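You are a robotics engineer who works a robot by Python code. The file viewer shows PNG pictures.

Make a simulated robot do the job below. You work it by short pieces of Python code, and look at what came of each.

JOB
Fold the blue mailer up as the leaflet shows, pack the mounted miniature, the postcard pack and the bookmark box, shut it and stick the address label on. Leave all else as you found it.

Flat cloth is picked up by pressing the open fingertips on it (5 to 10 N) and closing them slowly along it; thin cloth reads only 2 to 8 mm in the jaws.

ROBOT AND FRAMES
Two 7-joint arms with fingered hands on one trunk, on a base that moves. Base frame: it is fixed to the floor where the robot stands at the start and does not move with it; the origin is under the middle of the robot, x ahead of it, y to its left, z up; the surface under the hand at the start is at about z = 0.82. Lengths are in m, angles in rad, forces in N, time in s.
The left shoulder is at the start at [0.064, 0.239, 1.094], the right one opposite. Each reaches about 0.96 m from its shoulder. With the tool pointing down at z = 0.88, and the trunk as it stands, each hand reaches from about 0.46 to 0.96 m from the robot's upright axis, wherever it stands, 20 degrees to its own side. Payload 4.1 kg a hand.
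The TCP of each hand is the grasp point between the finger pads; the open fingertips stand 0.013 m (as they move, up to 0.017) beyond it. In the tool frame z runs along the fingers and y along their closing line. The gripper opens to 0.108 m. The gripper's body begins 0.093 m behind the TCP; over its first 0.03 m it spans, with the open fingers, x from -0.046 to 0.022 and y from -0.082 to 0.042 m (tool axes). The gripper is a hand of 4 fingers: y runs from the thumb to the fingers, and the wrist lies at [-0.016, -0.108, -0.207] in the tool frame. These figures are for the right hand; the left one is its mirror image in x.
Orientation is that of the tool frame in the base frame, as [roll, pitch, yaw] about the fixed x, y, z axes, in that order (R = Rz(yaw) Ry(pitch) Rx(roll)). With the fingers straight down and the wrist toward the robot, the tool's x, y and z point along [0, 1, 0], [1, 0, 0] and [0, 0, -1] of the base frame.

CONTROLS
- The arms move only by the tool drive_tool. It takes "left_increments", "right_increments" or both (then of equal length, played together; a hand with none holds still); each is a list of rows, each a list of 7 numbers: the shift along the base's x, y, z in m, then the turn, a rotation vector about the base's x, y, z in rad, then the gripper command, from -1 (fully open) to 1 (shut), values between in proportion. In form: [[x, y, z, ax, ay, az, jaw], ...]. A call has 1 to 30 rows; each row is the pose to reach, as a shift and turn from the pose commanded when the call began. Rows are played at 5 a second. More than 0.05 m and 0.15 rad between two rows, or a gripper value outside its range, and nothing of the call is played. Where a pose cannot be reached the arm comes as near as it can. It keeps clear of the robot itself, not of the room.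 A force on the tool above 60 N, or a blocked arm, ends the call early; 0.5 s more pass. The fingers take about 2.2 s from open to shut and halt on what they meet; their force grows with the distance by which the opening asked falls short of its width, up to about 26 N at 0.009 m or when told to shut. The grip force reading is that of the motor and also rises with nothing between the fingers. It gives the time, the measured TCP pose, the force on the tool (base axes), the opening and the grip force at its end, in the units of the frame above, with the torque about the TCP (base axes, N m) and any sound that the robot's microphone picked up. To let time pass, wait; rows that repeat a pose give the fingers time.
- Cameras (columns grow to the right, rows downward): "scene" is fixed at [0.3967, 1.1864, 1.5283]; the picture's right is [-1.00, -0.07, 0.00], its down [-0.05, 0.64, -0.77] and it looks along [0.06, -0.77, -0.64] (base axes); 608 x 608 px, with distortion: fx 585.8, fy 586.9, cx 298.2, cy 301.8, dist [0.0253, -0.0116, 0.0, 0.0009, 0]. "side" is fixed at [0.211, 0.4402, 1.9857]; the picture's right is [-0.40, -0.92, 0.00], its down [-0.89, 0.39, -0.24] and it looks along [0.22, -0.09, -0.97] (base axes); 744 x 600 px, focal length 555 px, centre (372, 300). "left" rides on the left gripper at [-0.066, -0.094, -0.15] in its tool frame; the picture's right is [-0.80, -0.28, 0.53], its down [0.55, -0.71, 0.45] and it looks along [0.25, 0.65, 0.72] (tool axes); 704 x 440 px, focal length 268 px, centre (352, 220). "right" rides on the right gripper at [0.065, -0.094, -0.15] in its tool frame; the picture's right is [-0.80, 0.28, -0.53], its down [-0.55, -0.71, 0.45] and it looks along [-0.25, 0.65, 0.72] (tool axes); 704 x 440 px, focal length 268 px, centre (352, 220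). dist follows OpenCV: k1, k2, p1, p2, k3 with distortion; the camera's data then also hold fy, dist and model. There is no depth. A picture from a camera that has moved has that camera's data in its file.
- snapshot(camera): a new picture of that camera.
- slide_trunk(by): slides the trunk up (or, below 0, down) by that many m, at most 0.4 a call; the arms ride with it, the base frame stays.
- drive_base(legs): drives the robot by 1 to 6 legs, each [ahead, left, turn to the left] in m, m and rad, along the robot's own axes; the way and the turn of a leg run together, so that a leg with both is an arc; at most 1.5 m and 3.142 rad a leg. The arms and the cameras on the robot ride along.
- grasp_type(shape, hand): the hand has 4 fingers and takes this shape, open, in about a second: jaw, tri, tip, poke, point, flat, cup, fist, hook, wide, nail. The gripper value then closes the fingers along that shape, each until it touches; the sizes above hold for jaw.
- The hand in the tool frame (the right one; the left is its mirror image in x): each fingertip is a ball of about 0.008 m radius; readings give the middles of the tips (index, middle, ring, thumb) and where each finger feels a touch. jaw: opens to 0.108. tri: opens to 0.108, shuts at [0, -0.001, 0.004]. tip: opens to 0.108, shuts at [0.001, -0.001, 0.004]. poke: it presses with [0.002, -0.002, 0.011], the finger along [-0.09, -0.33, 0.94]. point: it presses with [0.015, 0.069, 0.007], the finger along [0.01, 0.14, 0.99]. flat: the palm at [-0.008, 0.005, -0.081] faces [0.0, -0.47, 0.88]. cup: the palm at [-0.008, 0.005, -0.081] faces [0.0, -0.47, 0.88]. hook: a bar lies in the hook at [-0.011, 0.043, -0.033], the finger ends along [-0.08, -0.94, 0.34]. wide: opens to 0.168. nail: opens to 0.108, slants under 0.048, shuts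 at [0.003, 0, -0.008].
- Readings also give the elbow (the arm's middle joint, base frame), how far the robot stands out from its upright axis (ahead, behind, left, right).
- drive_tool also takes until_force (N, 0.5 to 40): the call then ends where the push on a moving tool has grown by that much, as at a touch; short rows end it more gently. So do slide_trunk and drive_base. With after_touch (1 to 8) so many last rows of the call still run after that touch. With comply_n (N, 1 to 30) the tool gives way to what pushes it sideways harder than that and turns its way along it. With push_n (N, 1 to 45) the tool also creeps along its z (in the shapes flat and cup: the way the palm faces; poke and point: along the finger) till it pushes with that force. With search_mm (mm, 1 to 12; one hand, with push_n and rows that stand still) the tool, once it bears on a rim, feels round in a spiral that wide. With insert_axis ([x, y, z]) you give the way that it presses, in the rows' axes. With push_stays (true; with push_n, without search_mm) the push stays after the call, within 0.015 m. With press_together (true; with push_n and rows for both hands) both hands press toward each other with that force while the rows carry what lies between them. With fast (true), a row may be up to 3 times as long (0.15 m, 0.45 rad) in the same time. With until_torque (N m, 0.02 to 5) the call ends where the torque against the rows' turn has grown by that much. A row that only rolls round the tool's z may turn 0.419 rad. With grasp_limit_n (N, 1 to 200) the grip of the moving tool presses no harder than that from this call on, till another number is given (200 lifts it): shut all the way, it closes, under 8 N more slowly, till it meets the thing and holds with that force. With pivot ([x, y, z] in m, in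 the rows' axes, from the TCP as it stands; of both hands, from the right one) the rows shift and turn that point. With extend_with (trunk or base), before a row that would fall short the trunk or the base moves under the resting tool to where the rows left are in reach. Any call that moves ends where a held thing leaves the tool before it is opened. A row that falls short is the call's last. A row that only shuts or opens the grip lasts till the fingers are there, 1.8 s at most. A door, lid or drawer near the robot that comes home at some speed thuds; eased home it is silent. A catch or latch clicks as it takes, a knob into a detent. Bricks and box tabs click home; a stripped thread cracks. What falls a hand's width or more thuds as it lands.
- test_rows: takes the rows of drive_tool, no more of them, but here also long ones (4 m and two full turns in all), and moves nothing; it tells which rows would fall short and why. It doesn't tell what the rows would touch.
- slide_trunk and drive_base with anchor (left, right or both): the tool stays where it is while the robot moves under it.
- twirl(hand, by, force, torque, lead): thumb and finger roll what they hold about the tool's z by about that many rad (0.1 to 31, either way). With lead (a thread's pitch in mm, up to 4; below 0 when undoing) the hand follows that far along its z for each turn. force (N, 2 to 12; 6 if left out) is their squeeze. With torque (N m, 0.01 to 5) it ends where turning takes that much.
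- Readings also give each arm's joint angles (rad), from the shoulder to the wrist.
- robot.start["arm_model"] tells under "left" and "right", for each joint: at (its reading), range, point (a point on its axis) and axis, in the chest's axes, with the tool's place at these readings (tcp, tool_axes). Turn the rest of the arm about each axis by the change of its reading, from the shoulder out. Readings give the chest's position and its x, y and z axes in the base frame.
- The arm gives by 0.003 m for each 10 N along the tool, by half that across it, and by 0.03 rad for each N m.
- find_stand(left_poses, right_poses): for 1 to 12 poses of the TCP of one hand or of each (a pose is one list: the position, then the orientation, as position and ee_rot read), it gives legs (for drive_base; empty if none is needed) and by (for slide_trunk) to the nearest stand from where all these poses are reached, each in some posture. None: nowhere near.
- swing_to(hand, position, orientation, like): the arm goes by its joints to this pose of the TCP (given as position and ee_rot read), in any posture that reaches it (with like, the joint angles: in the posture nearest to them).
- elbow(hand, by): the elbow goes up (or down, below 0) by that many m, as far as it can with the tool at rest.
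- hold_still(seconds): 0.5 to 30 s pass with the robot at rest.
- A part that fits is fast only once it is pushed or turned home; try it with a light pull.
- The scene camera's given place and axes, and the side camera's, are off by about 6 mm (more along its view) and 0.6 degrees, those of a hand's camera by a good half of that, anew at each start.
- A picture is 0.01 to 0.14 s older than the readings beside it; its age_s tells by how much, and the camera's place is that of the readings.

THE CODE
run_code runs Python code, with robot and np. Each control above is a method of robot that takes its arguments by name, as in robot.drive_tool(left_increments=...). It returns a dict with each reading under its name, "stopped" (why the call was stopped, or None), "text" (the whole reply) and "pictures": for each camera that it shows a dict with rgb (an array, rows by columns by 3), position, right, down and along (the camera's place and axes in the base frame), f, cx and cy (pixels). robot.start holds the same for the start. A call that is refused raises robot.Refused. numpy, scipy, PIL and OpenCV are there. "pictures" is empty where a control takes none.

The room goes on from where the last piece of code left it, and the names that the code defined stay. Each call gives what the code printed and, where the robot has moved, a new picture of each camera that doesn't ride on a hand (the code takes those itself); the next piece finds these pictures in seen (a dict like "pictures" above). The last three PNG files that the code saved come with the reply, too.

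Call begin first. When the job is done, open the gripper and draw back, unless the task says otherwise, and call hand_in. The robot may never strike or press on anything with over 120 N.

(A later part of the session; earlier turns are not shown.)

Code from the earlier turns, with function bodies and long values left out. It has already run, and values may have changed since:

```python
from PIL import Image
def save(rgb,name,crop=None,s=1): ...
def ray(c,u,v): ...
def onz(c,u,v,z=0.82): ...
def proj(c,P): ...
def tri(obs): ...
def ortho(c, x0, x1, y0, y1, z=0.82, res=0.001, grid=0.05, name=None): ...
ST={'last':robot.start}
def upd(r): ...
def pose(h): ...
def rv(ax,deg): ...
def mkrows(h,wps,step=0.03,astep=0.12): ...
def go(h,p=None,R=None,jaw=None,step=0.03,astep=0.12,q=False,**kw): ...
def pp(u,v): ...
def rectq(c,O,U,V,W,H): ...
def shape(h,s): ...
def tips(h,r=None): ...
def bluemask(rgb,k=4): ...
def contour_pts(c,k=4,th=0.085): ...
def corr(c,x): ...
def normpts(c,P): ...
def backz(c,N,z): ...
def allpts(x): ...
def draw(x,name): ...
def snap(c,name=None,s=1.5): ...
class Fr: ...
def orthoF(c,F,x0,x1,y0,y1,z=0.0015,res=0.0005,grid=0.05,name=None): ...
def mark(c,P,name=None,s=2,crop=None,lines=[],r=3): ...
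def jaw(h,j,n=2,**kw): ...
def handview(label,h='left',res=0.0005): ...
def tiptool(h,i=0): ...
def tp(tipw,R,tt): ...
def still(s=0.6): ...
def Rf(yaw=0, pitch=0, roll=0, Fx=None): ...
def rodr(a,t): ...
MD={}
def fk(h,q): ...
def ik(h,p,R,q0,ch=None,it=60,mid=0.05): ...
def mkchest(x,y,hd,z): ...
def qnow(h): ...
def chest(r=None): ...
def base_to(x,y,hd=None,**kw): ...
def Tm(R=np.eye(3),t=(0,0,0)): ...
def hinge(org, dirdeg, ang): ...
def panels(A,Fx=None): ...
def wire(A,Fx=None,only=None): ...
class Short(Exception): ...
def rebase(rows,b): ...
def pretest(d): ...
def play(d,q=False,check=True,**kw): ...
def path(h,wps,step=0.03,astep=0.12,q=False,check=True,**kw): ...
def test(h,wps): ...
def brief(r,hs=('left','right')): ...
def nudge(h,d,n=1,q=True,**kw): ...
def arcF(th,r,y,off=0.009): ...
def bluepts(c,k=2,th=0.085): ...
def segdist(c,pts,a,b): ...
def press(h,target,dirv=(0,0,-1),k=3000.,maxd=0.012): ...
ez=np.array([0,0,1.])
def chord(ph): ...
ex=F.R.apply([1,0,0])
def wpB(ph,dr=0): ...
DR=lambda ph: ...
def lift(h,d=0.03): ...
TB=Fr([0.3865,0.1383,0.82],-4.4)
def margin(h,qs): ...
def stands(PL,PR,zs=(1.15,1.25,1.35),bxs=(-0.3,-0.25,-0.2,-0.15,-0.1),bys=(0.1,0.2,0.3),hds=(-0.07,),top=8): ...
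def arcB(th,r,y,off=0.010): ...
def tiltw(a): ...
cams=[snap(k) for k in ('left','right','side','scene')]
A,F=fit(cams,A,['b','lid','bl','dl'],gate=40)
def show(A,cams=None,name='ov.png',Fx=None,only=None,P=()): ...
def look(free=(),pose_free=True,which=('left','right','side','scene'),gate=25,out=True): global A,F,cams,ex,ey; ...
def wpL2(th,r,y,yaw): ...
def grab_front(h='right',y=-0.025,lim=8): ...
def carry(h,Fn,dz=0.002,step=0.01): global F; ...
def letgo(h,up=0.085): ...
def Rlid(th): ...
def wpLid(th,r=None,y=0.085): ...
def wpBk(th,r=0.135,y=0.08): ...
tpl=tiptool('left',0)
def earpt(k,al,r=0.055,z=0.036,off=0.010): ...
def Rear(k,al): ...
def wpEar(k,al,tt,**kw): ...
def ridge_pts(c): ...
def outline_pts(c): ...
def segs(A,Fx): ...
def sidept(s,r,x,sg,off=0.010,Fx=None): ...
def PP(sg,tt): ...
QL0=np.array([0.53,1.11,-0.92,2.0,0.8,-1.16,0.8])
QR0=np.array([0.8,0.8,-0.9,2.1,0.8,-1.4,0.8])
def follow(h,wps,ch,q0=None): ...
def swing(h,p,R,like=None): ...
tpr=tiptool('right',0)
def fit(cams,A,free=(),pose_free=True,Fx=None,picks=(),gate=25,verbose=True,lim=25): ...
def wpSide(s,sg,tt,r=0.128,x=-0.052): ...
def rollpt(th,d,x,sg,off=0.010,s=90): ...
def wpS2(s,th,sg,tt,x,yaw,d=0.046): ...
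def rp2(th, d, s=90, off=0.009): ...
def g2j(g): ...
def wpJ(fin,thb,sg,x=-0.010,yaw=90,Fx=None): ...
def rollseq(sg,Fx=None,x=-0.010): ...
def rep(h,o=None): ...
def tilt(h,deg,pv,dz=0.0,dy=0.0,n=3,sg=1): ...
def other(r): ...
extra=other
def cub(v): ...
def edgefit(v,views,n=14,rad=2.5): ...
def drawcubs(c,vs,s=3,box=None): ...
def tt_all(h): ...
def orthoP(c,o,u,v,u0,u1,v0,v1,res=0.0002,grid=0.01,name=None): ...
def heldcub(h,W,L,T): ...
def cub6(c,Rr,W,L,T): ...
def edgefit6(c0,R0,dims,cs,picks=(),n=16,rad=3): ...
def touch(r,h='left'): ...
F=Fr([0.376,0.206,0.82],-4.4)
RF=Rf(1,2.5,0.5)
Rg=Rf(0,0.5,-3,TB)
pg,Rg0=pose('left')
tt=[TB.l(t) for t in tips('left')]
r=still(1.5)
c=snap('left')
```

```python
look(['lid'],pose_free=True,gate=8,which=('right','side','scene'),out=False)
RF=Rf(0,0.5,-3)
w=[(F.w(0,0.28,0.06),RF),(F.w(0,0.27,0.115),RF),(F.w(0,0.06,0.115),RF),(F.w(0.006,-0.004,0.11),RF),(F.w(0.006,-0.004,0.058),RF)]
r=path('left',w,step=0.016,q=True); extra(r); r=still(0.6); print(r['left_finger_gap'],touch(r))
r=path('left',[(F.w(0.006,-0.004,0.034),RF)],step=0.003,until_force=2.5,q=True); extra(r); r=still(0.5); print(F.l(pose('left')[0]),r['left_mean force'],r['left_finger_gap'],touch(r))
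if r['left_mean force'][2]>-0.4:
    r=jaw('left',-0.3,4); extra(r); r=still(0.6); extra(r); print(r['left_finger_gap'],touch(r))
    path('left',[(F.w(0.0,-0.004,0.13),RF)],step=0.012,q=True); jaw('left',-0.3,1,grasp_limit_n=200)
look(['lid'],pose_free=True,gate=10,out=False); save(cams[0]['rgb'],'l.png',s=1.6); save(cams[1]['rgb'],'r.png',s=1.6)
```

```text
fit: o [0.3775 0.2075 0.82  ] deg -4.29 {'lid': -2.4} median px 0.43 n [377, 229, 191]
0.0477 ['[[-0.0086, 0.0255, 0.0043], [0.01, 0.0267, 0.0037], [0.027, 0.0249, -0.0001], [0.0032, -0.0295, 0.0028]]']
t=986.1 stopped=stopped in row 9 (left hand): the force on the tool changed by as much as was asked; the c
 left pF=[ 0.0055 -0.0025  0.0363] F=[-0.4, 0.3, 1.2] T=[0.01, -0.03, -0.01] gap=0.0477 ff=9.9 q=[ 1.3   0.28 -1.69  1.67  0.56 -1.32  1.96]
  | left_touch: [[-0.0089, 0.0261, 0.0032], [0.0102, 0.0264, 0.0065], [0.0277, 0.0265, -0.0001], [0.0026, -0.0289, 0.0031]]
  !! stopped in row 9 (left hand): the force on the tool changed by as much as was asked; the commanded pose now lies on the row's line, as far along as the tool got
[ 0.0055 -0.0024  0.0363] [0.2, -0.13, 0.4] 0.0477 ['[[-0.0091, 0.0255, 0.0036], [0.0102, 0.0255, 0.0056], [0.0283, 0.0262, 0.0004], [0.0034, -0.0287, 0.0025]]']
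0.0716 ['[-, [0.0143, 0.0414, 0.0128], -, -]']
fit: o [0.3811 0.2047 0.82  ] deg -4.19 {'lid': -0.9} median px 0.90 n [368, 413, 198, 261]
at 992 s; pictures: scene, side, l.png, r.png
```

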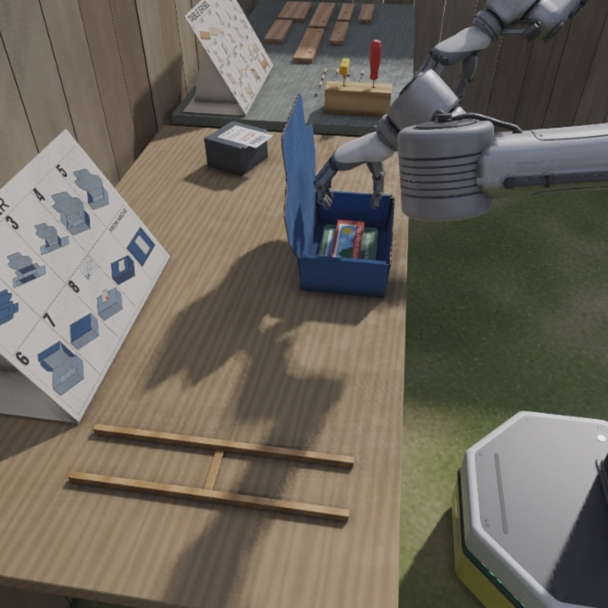

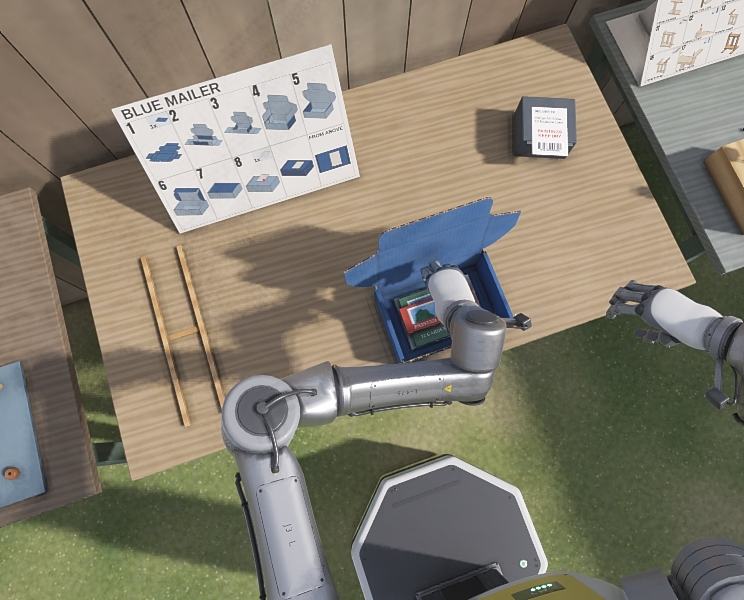

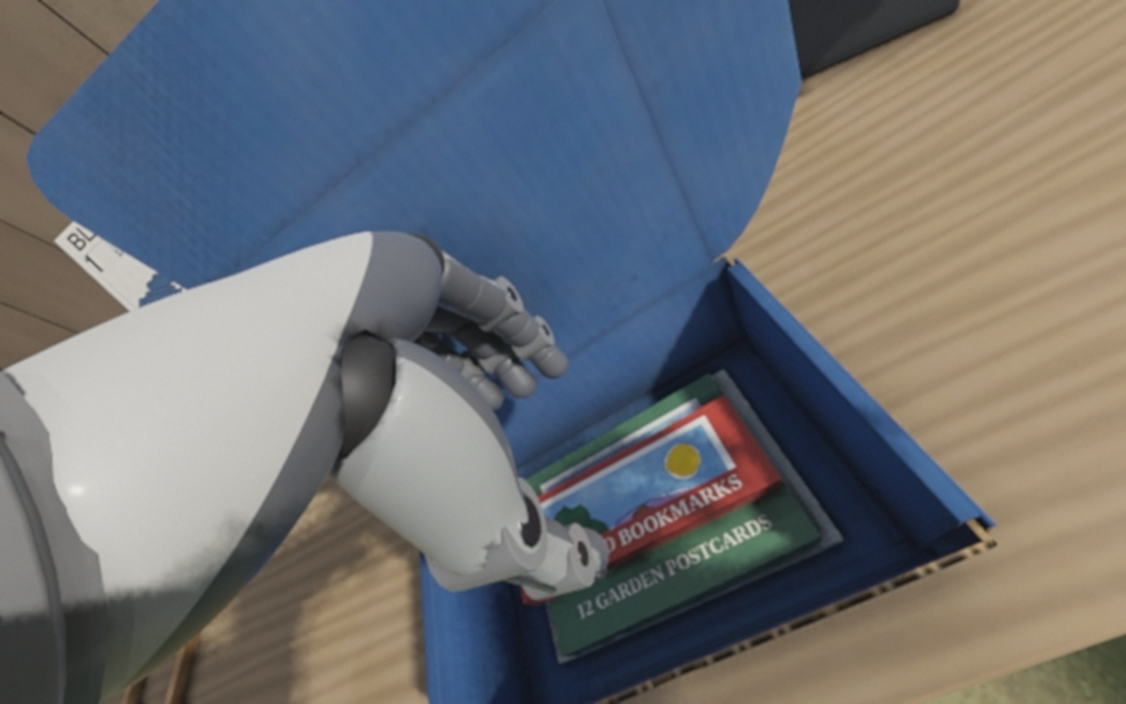

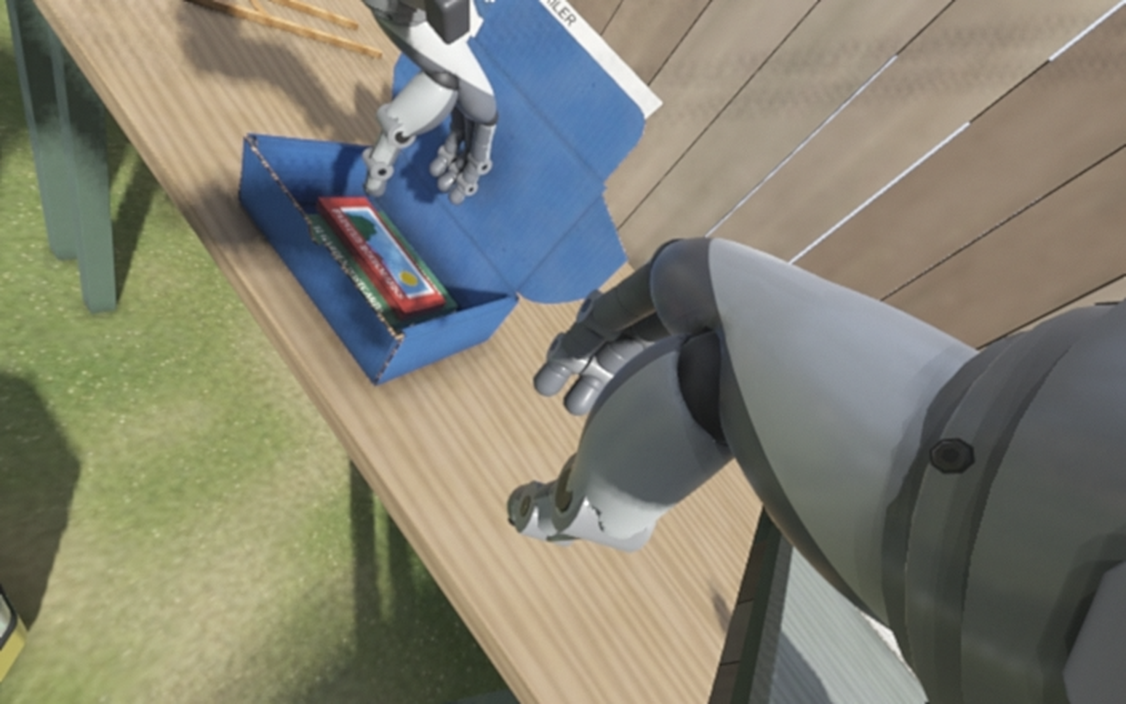

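```python
path('left',[(F.w(-0.03,0.05,0.17),Rf(-10,0)),(F.w(-0.06,0.28,0.2),Rf(-45,20))],q=True)
A.update(f=87,b=85,lid=-2,dl=3,dr=0)
look(['lid','dl','dr'],pose_free=True,gate=8,out=True)
def pp(k,u,v,w,**ang):
    a=dict(A); a.update(ang); return (panels(a)[0][k]@[u,v,w,1])[:3]
def wpDust(ph,sg,tt,u=0.048,v=0.09,off=0.0095):
    k='dl' if sg>0 else 'dr'; R=Rf(-sg*np.interp(ph,[0,120],[92,70]),40)
    return (tp(pp(k,u,-sg*v,-off,**{k:ph}),R,tt),R)
def wpTuckPinch(y,r=0.012,pitch=-4):
    R=Rf(0,pitch); return (pp('tuck',r,y,0)-R.apply([0,0,0.004]),R)
for ph in (-25,0,60,120): print(ph,F.l(pp('dl',0.048,-0.09,-0.0095,dl=ph)),F.l(pp('dr',0.048,0.09,-0.0095,dr=ph)))
print(F.l(wpTuckPinch(0.045)[0]))
up=lambda w,d:(w[0]+ez*d,w[1])
PL=[wpDust(p,1,tpl) for p in (-25,0,60,120)]+[up(wpTuckPinch(-0.045),0.09),wpTuckPinch(-0.045)]
PR=[wpDust(p,-1,tpr) for p in (-25,0,60,120)]+[up(wpTuckPinch(0.045),0.09),wpTuckPinch(0.045)]
stands(PL,PR,zs=(1.25,1.35,1.42),bxs=(-0.26,-0.2,-0.14),bys=(0.2,0.26),hds=(-0.079,))
```

```text
fit: o [0.3785 0.2069 0.82  ] deg -4.07 {'lid': -2.2, 'dl': 3.2, 'dr': 0.6} median px 0.61 n [451, 435, 203, 216]
-25 [0.124  0.1492 0.1619] [ 0.124  -0.1492  0.1619]
0 [0.1047 0.1577 0.1643] [ 0.1047 -0.1577  0.1643]
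60 [0.0588 0.1419 0.1701] [ 0.0588 -0.1419  0.1701]
120 [0.0494 0.0939 0.1713] [ 0.0494 -0.0939  0.1713]
[0.1045 0.045  0.2404]
err 0.000 margin 0.27 z 1.25 x -0.14 y 0.20 hd -0.08 elbow z 0.98
err 0.000 margin 0.27 z 1.25 x -0.14 y 0.26 hd -0.08 elbow z 1.00
err 0.000 margin 0.16 z 1.25 x -0.20 y 0.26 hd -0.08 elbow z 1.00
err 0.000 margin 0.03 z 1.35 x -0.14 y 0.20 hd -0.08 elbow z 1.06
err 0.000 margin 0.03 z 1.35 x -0.14 y 0.26 hd -0.08 elbow z 1.06
err 0.004 margin 0.13 z 1.25 x -0.20 y 0.20 hd -0.08 elbow z 0.96
err 0.019 margin 0.14 z 1.42 x -0.14 y 0.26 hd -0.08 elbow z 1.06
err 0.031 margin 0.12 z 1.35 x -0.20 y 0.26 hd -0.08 elbow z 1.02
at 994 s; pictures: scene, side, ov1.png, ov2.png
```

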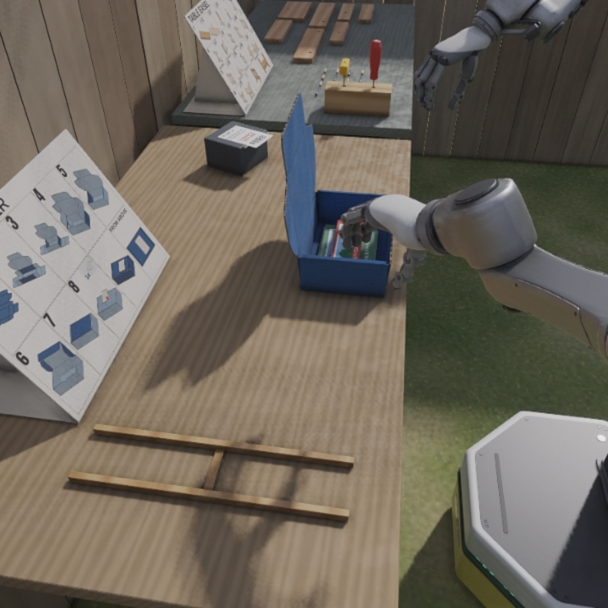

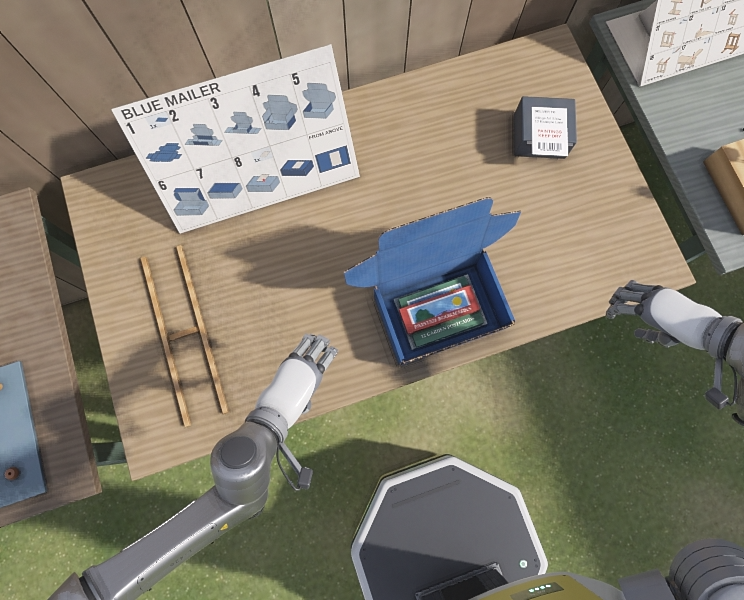

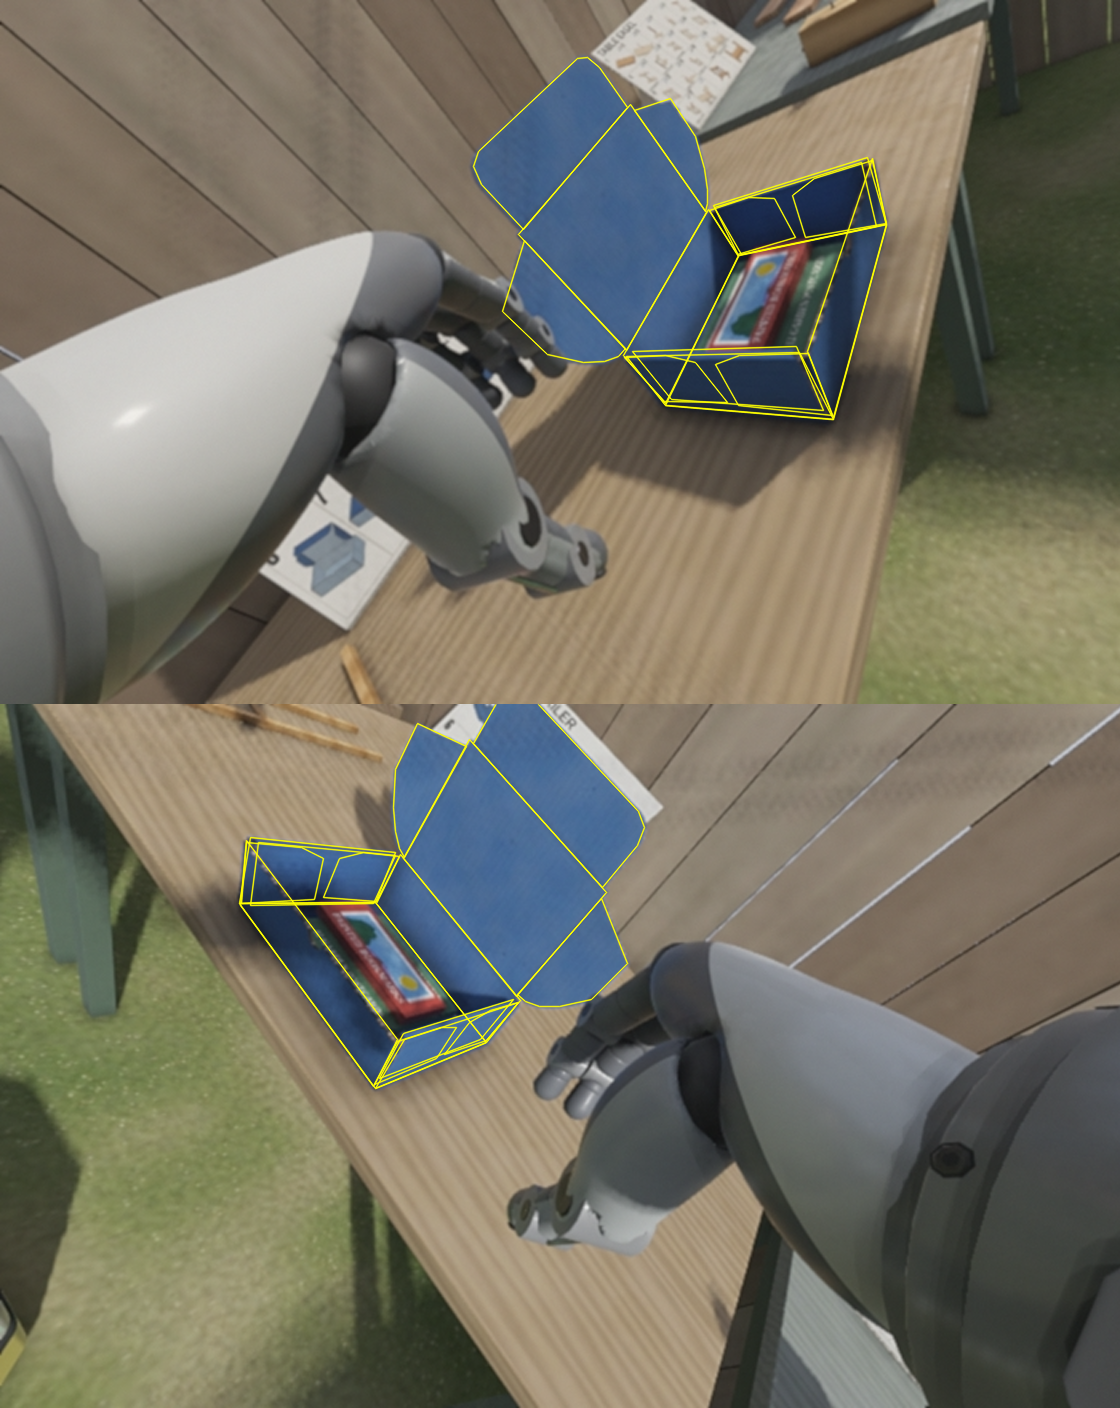

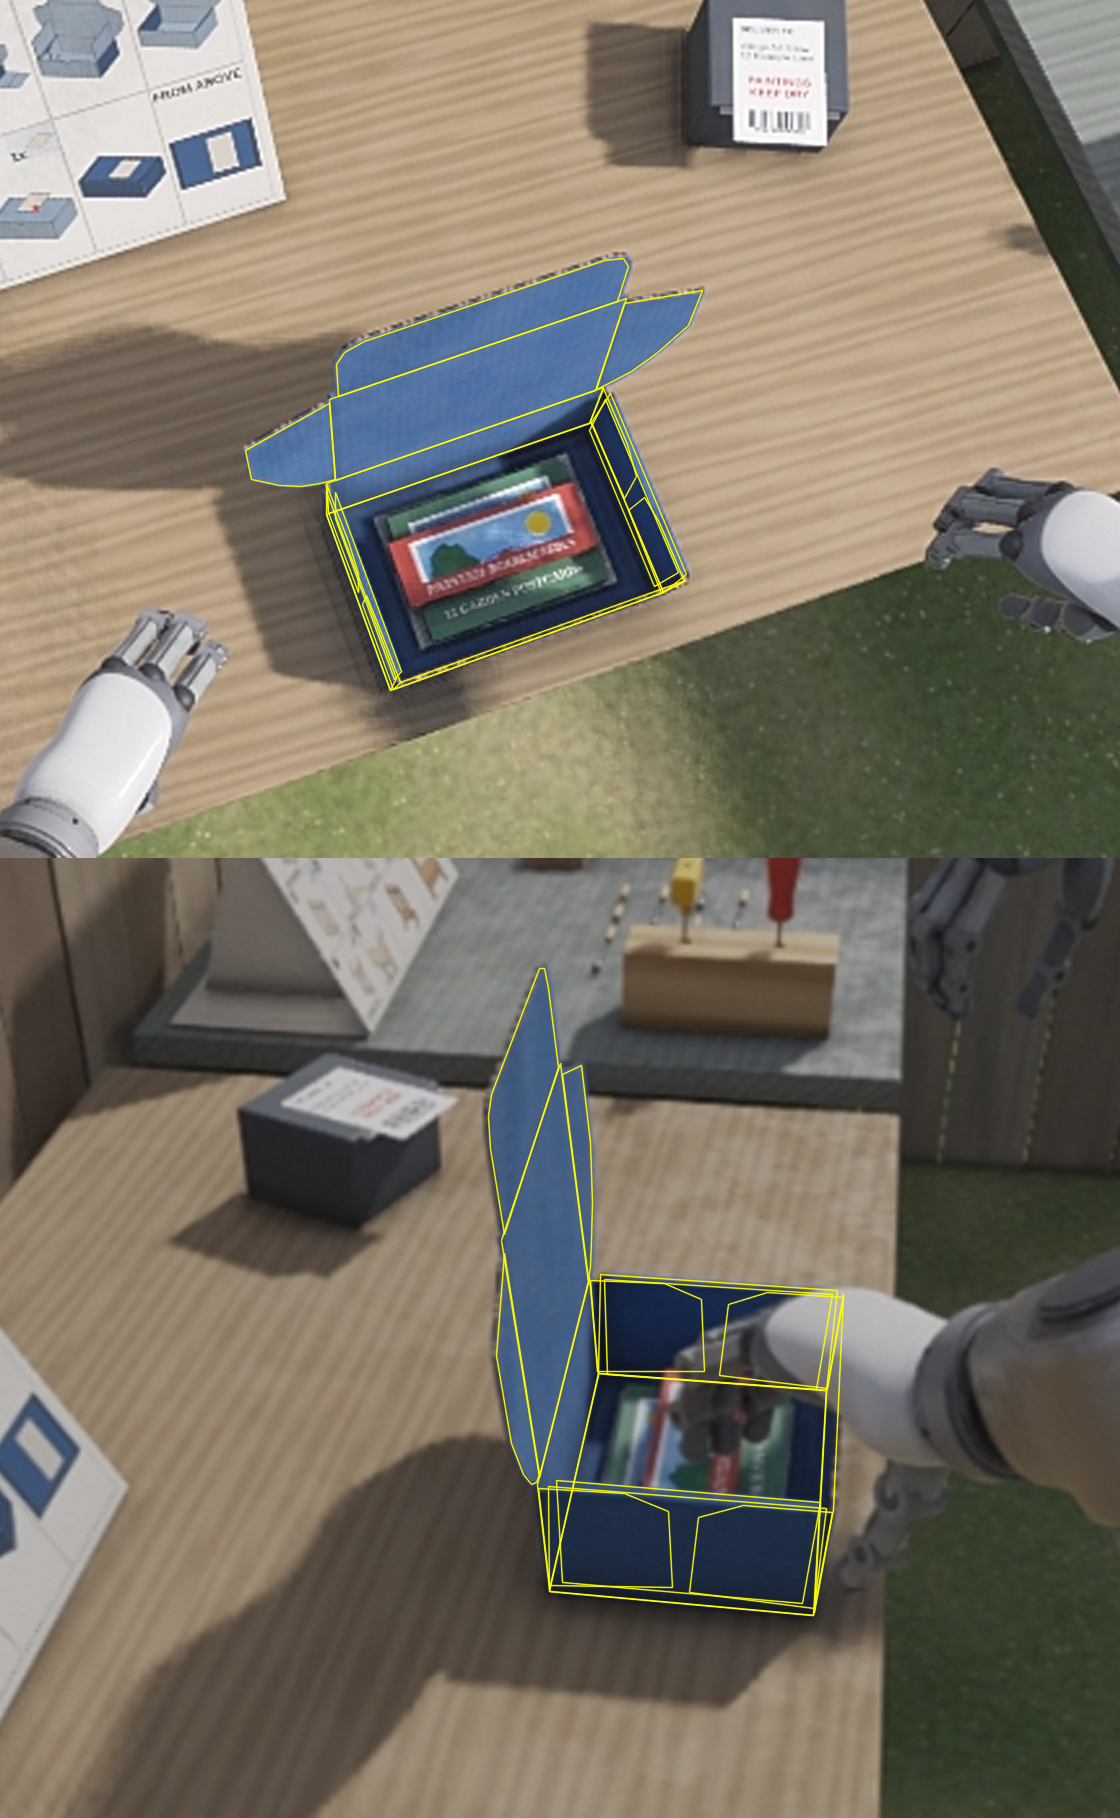

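```python
base_to(-0.15,0.245,anchor='left')
print(ST['last']['chest position']); r=still(); brief(r)
look(['lid'],pose_free=True,gate=10,out=False)
wp=wpTuckPinch(0.045)
wr=[(F.w(-0.03,-0.2,0.33),Rf(25,5),0.3),(F.w(0.07,0.0,0.345),Rf(5,0)),up(wp,0.095)]
print(test('right',wr+[wp]))
```

```text
base [-0.1506, 0.244, -0.077] None
[-0.1484, 0.2441, 1.2537]
t=998.7 stopped=None
 left pF=[-0.0601  0.2751  0.2011] F=[0.4, -0.2, 0.4] T=[0.02, 0.01, 0.0] gap=0.0718 ff=0.0 q=[ 0.5   1.76 -1.1   2.34 -0.22 -0.05  1.53]
 right pF=[-0.0949 -0.3855  0.2208] F=[0.3, 0.4, -0.4] T=[-0.02, 0.02, 0.01] gap=0.0391 ff=0.1 q=[ 1.8   2.1  -2.37  2.52  0.69 -0.32  0.74]
fit: o [0.3783 0.206  0.82  ] deg -4.15 {'lid': -2.1} median px 0.53 n [494, 439, 220, 173]
right hand would fall short: row 12, 13, 14, 15, 16, 17, 18, 19, 20, 21, 22 (row 12: joint 1, 2 at its end (1 is at the shoulder); short by 0.018 m and 0.035 rad; another posture of the arm reaches the last pose; with extend_with the robot looks for a place from which the rows are in reach)
False
at 999 s; pictures: scene, side
```

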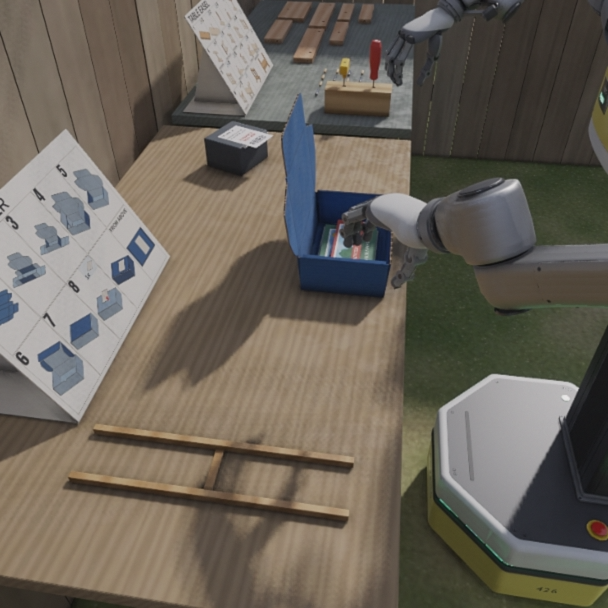

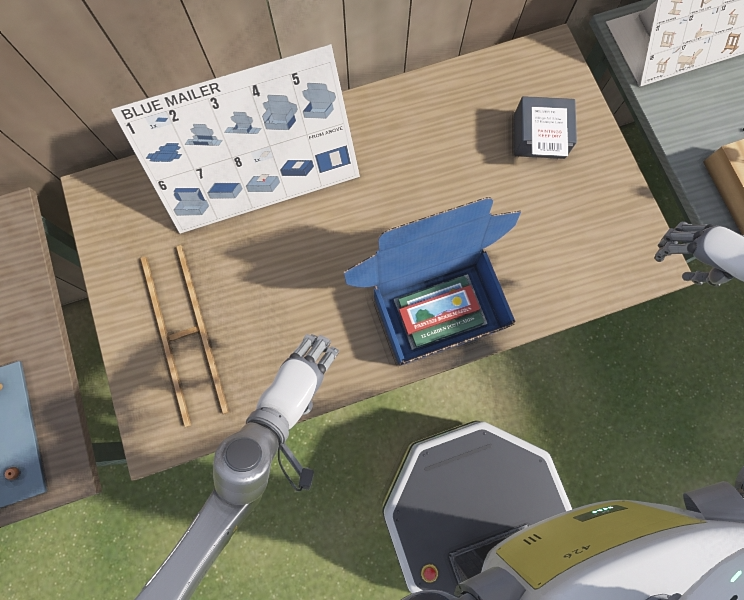

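```python
print(MD['right']['rng'],QR0,QL0)
W=[w[:2] for w in wr]+[wp]
for q0 in (QR0,np.array([1.58,0.52,-2.12,2.09,0.6,-1.28,2.47]),np.array([0.2,1.0,-0.6,1.9,-1.0,0.3,1.9]),qnow('right')):
    es,qs,Ps=follow('right',W[::-1],chest(),q0); print(np.round(es,3)); print(np.round(qs,2)); print(np.round([F.l(P[3]) for P in Ps],2))
```

```text
[[-1.1519  2.9671]
 [-0.4014  2.5656]
 [-2.5656  2.5656]
 [ 0.0349  2.5133]
 [-2.8623  2.8623]
 [-2.0071  2.0071]
 [-3.002   3.002 ]] [ 0.8  0.8 -0.9  2.1  0.8 -1.4  0.8] [ 0.53  1.11 -0.92  2.    0.8  -1.16  0.8 ]
[0.    0.    0.    0.023]
[[ 1.34  0.48 -1.17  1.86  0.85 -1.67  1.54]
 [ 1.65  0.6  -1.28  1.86  1.15 -1.56  1.6 ]
 [ 1.71  0.79 -1.38  2.11  1.13 -1.45  1.65]
 [ 0.74  0.71 -0.15  2.48  1.06 -1.98  0.72]]
[[-0.07 -0.3   0.39]
 [-0.07 -0.3   0.52]
 [-0.09 -0.36  0.55]
 [-0.19 -0.45  0.25]]
[0.    0.    0.    0.022]
[[ 1.89  0.58 -1.84  1.89  1.16 -1.1   1.87]
 [ 2.02  0.64 -1.75  1.88  1.37 -1.15  1.73]
 [ 2.03  0.81 -1.77  2.12  1.22 -1.12  1.78]
 [ 2.4   1.39 -2.54  2.48  0.8  -0.51  1.47]]
[[-0.08 -0.27  0.59]
 [-0.11 -0.28  0.64]
 [-0.13 -0.34  0.65]
 [-0.3  -0.51  0.69]]
[0.    0.    0.    0.022]
[[ 1.87  0.58 -1.82  1.89  1.16 -1.11  1.86]
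 [ 2.01  0.64 -1.73  1.88  1.36 -1.16  1.73]
 [ 2.02  0.81 -1.75  2.12  1.22 -1.14  1.77]
 [ 2.4   1.39 -2.54  2.48  0.8  -0.51  1.47]]
[[-0.08 -0.28  0.58]
 [-0.1  -0.28  0.64]
 [-0.13 -0.34  0.65]
 [-0.3  -0.51  0.69]]
[0.    0.    0.    0.022]
[[ 1.97  0.55 -1.94  1.9   1.2  -1.    1.91]
 [ 2.09  0.62 -1.84  1.88  1.41 -1.07  1.75]
 [ 2.09  0.8  -1.84  2.12  1.23 -1.07  1.8 ]
 [ 2.4   1.39 -2.54  2.48  0.8  -0.51  1.47]]
[[-0.09 -0.26  0.61]
 [-0.12 -0.27  0.66]
 [-0.13 -0.33  0.67]
 [-0.3  -0.51  0.69]]
at 999 s; pictures: none, as the robot has not moved
```

```python
wr=[(F.w(0.07,-0.36,0.28),Rf(20,5),0.3),(F.w(0.11,-0.22,0.34),Rf(10,0)),up(wp,0.10)]
if test('right',wr+[wp]):
    path('right',wr,q=True)
    look(['lid','tuck'],pose_free=True,gate=10,out=False); wp=wpTuckPinch(0.045)
    path('right',[wp],step=0.012,until_force=3,q=True)
    r=jaw('right',1.0,4,grasp_limit_n=200); r=still(0.6); print(r['right_finger_gap'],r['right_finger_force'],r['right_mean force'],touch(r,'right'))
    shape('left','point')
    look(['lid','tuck'],pose_free=True,gate=12)
```

```text
every row is in reach
fit: o [0.3783 0.2075 0.82  ] deg -4.23 {'lid': -2.4, 'tuck': -0.8} median px 0.59 n [504, 355, 134, 181]
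0.0 26.2 [0.02, -0.07, 0.17] ['[[0.0085, 0.0, 0.0053], [-0.0099, 0.0, 0.0034], [-0.028, 0.0002, 0.0005], [0.0007, -0.0033, 0.0037]]']
left point tips [[-0.0143, 0.0702, -0.0009], [0.0109, -0.0086, -0.0594], [0.0272, -0.0099, -0.0652], [-0.0115, 0.035, -0.028]] gap 0.0
fit: o [0.3792 0.2071 0.82  ] deg -4.38 {'lid': -0.7, 'tuck': -2.0} median px 0.65 n [488, 390, 186, 177]
at 1013 s; pictures: scene, side, ov1.png, ov2.png
```

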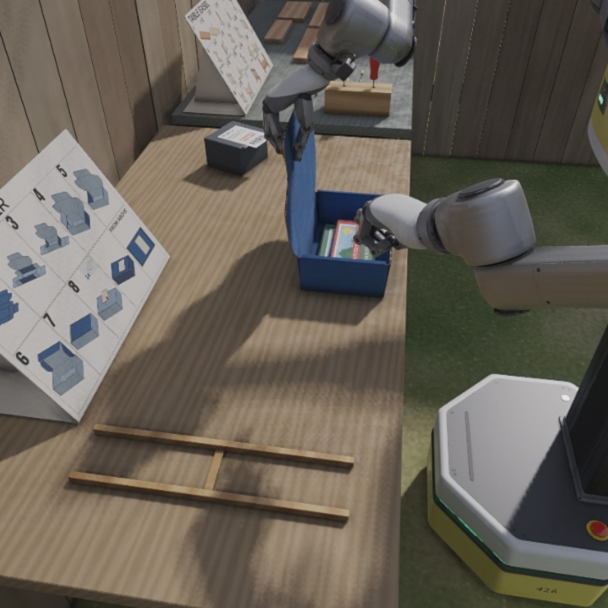

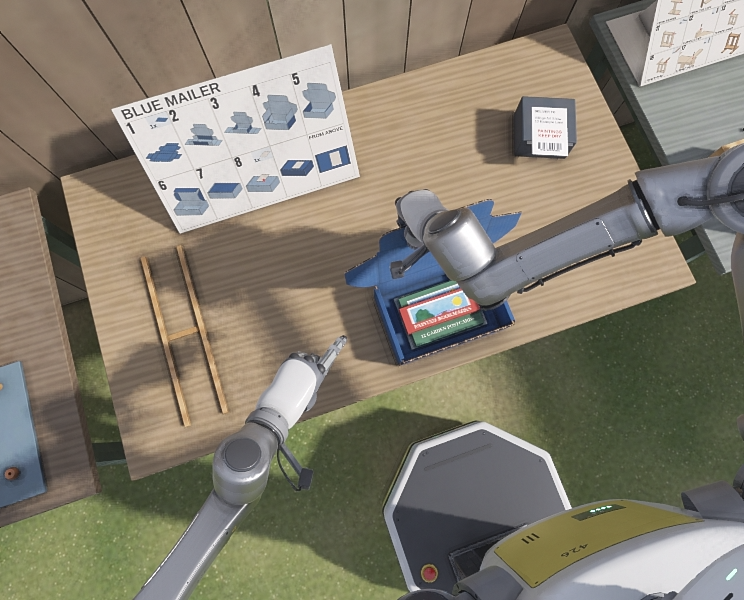

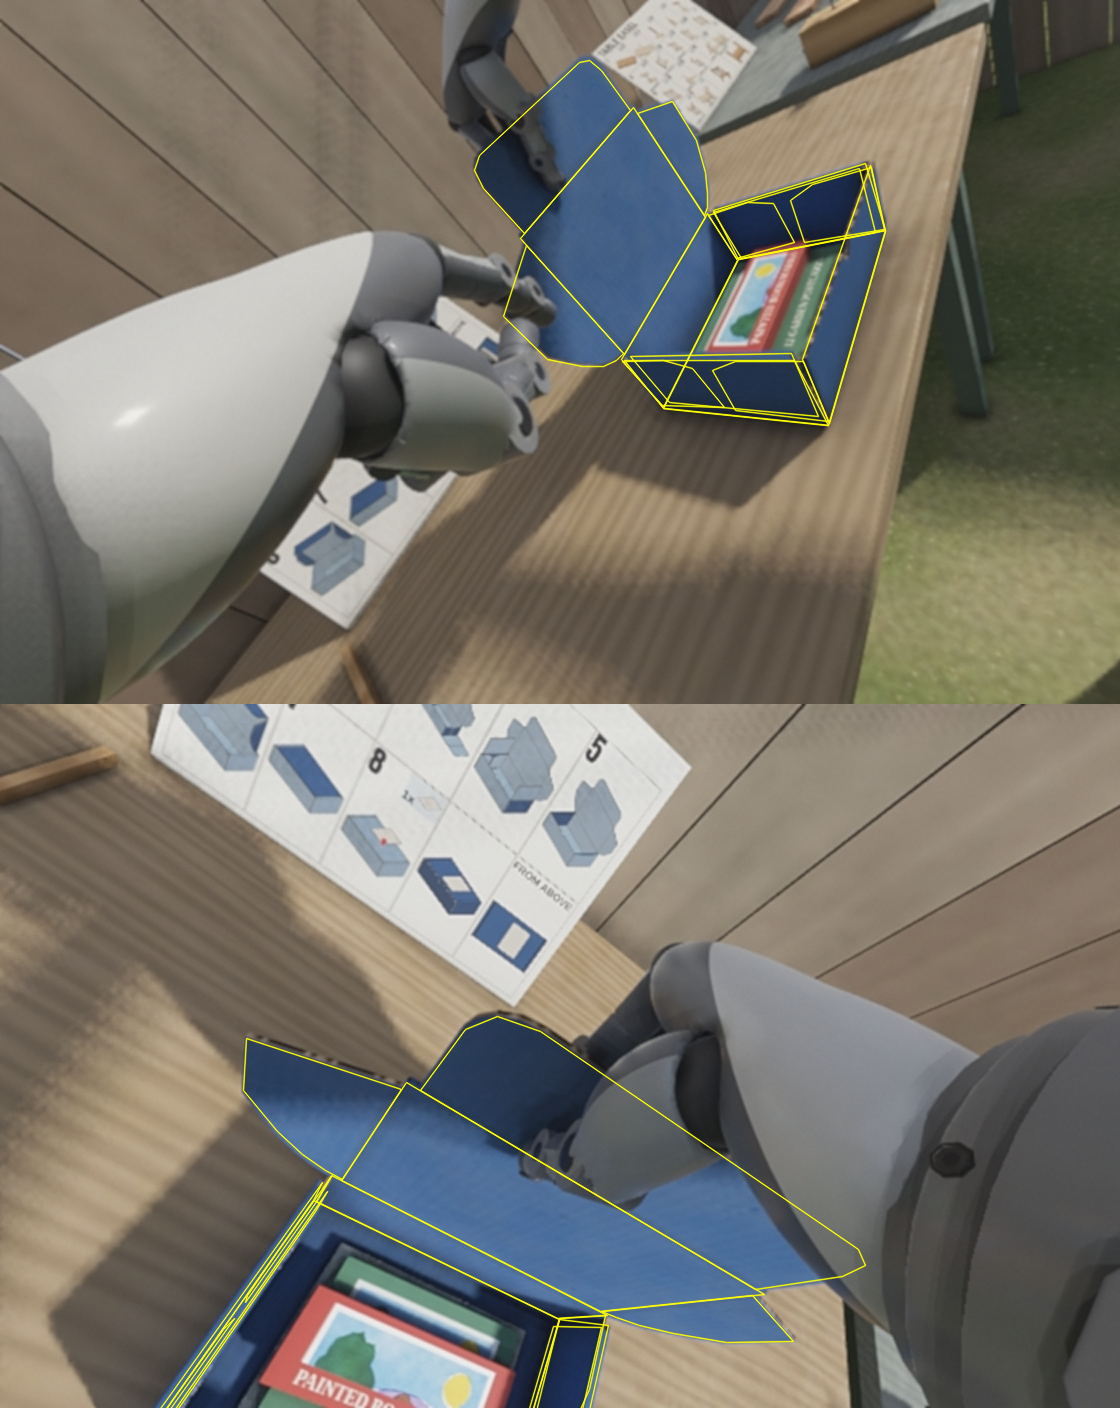

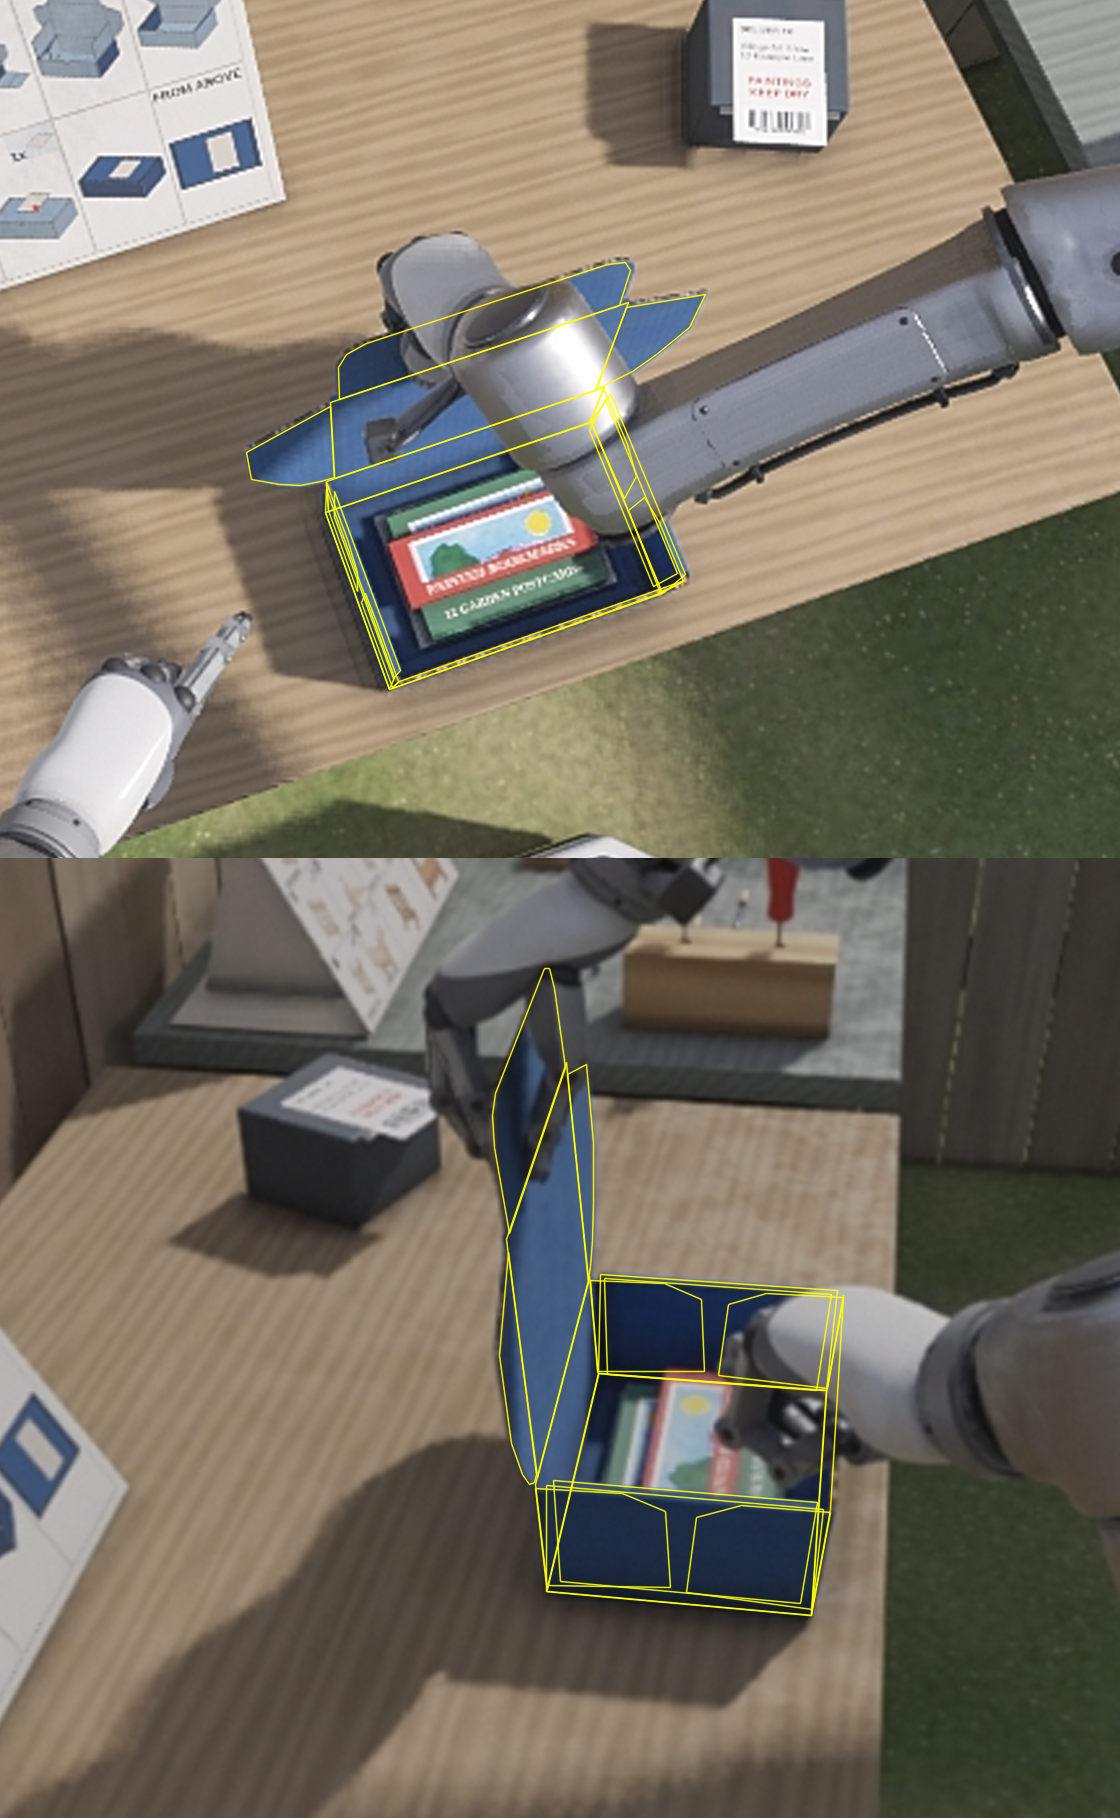

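```python
R1=Rf(-70,35);R2=Rf(-92,40)
wl=[(tp(F.w(0.05,0.25,0.18),R1,tpl),R1),(tp(F.w(0.126,0.22,0.165),R2,tpl),R2),wpDust(-25,1,tpl)]
if test('left',wl+[wpDust(p,1,tpl,v=0.095) for p in range(0,126,15)]):
    path('left',wl,step=0.02,q=True)
    for seg in ((-10,0,10,20,30),(40,50,60)):
        r=path('left',[wpDust(p,1,tpl,v=0.095) for p in seg],step=0.006,q=True); extra(r); r=still(0.5); print(seg[-1],F.R.inv().apply(r['left_mean force']),F.R.inv().apply(r['right_mean force']),touch(r))
    A['dl']=58
    look(['lid','dl','tuck'],pose_free=True,gate=15)
```

```text
every row is in reach
30 [ 2.038   0.3666 -0.38  ] [-2.2832  0.0861  0.12  ] ['[[-0.0204, 0.0718, 0.0042], -, -, -]']
60 [ 1.8762  2.4804 -1.14  ] [-1.7788 -2.4428 -0.34  ] ['[[-0.0206, 0.0729, 0.0061], -, -, -]']
fit: o [0.3766 0.1901 0.82  ] deg 4.84 {'lid': -4.8, 'dl': 42.0, 'tuck': -0.7} median px 0.79 n [385, 287, 176, 195]
at 1023 s; pictures: scene, side, ov1.png, ov2.png
```

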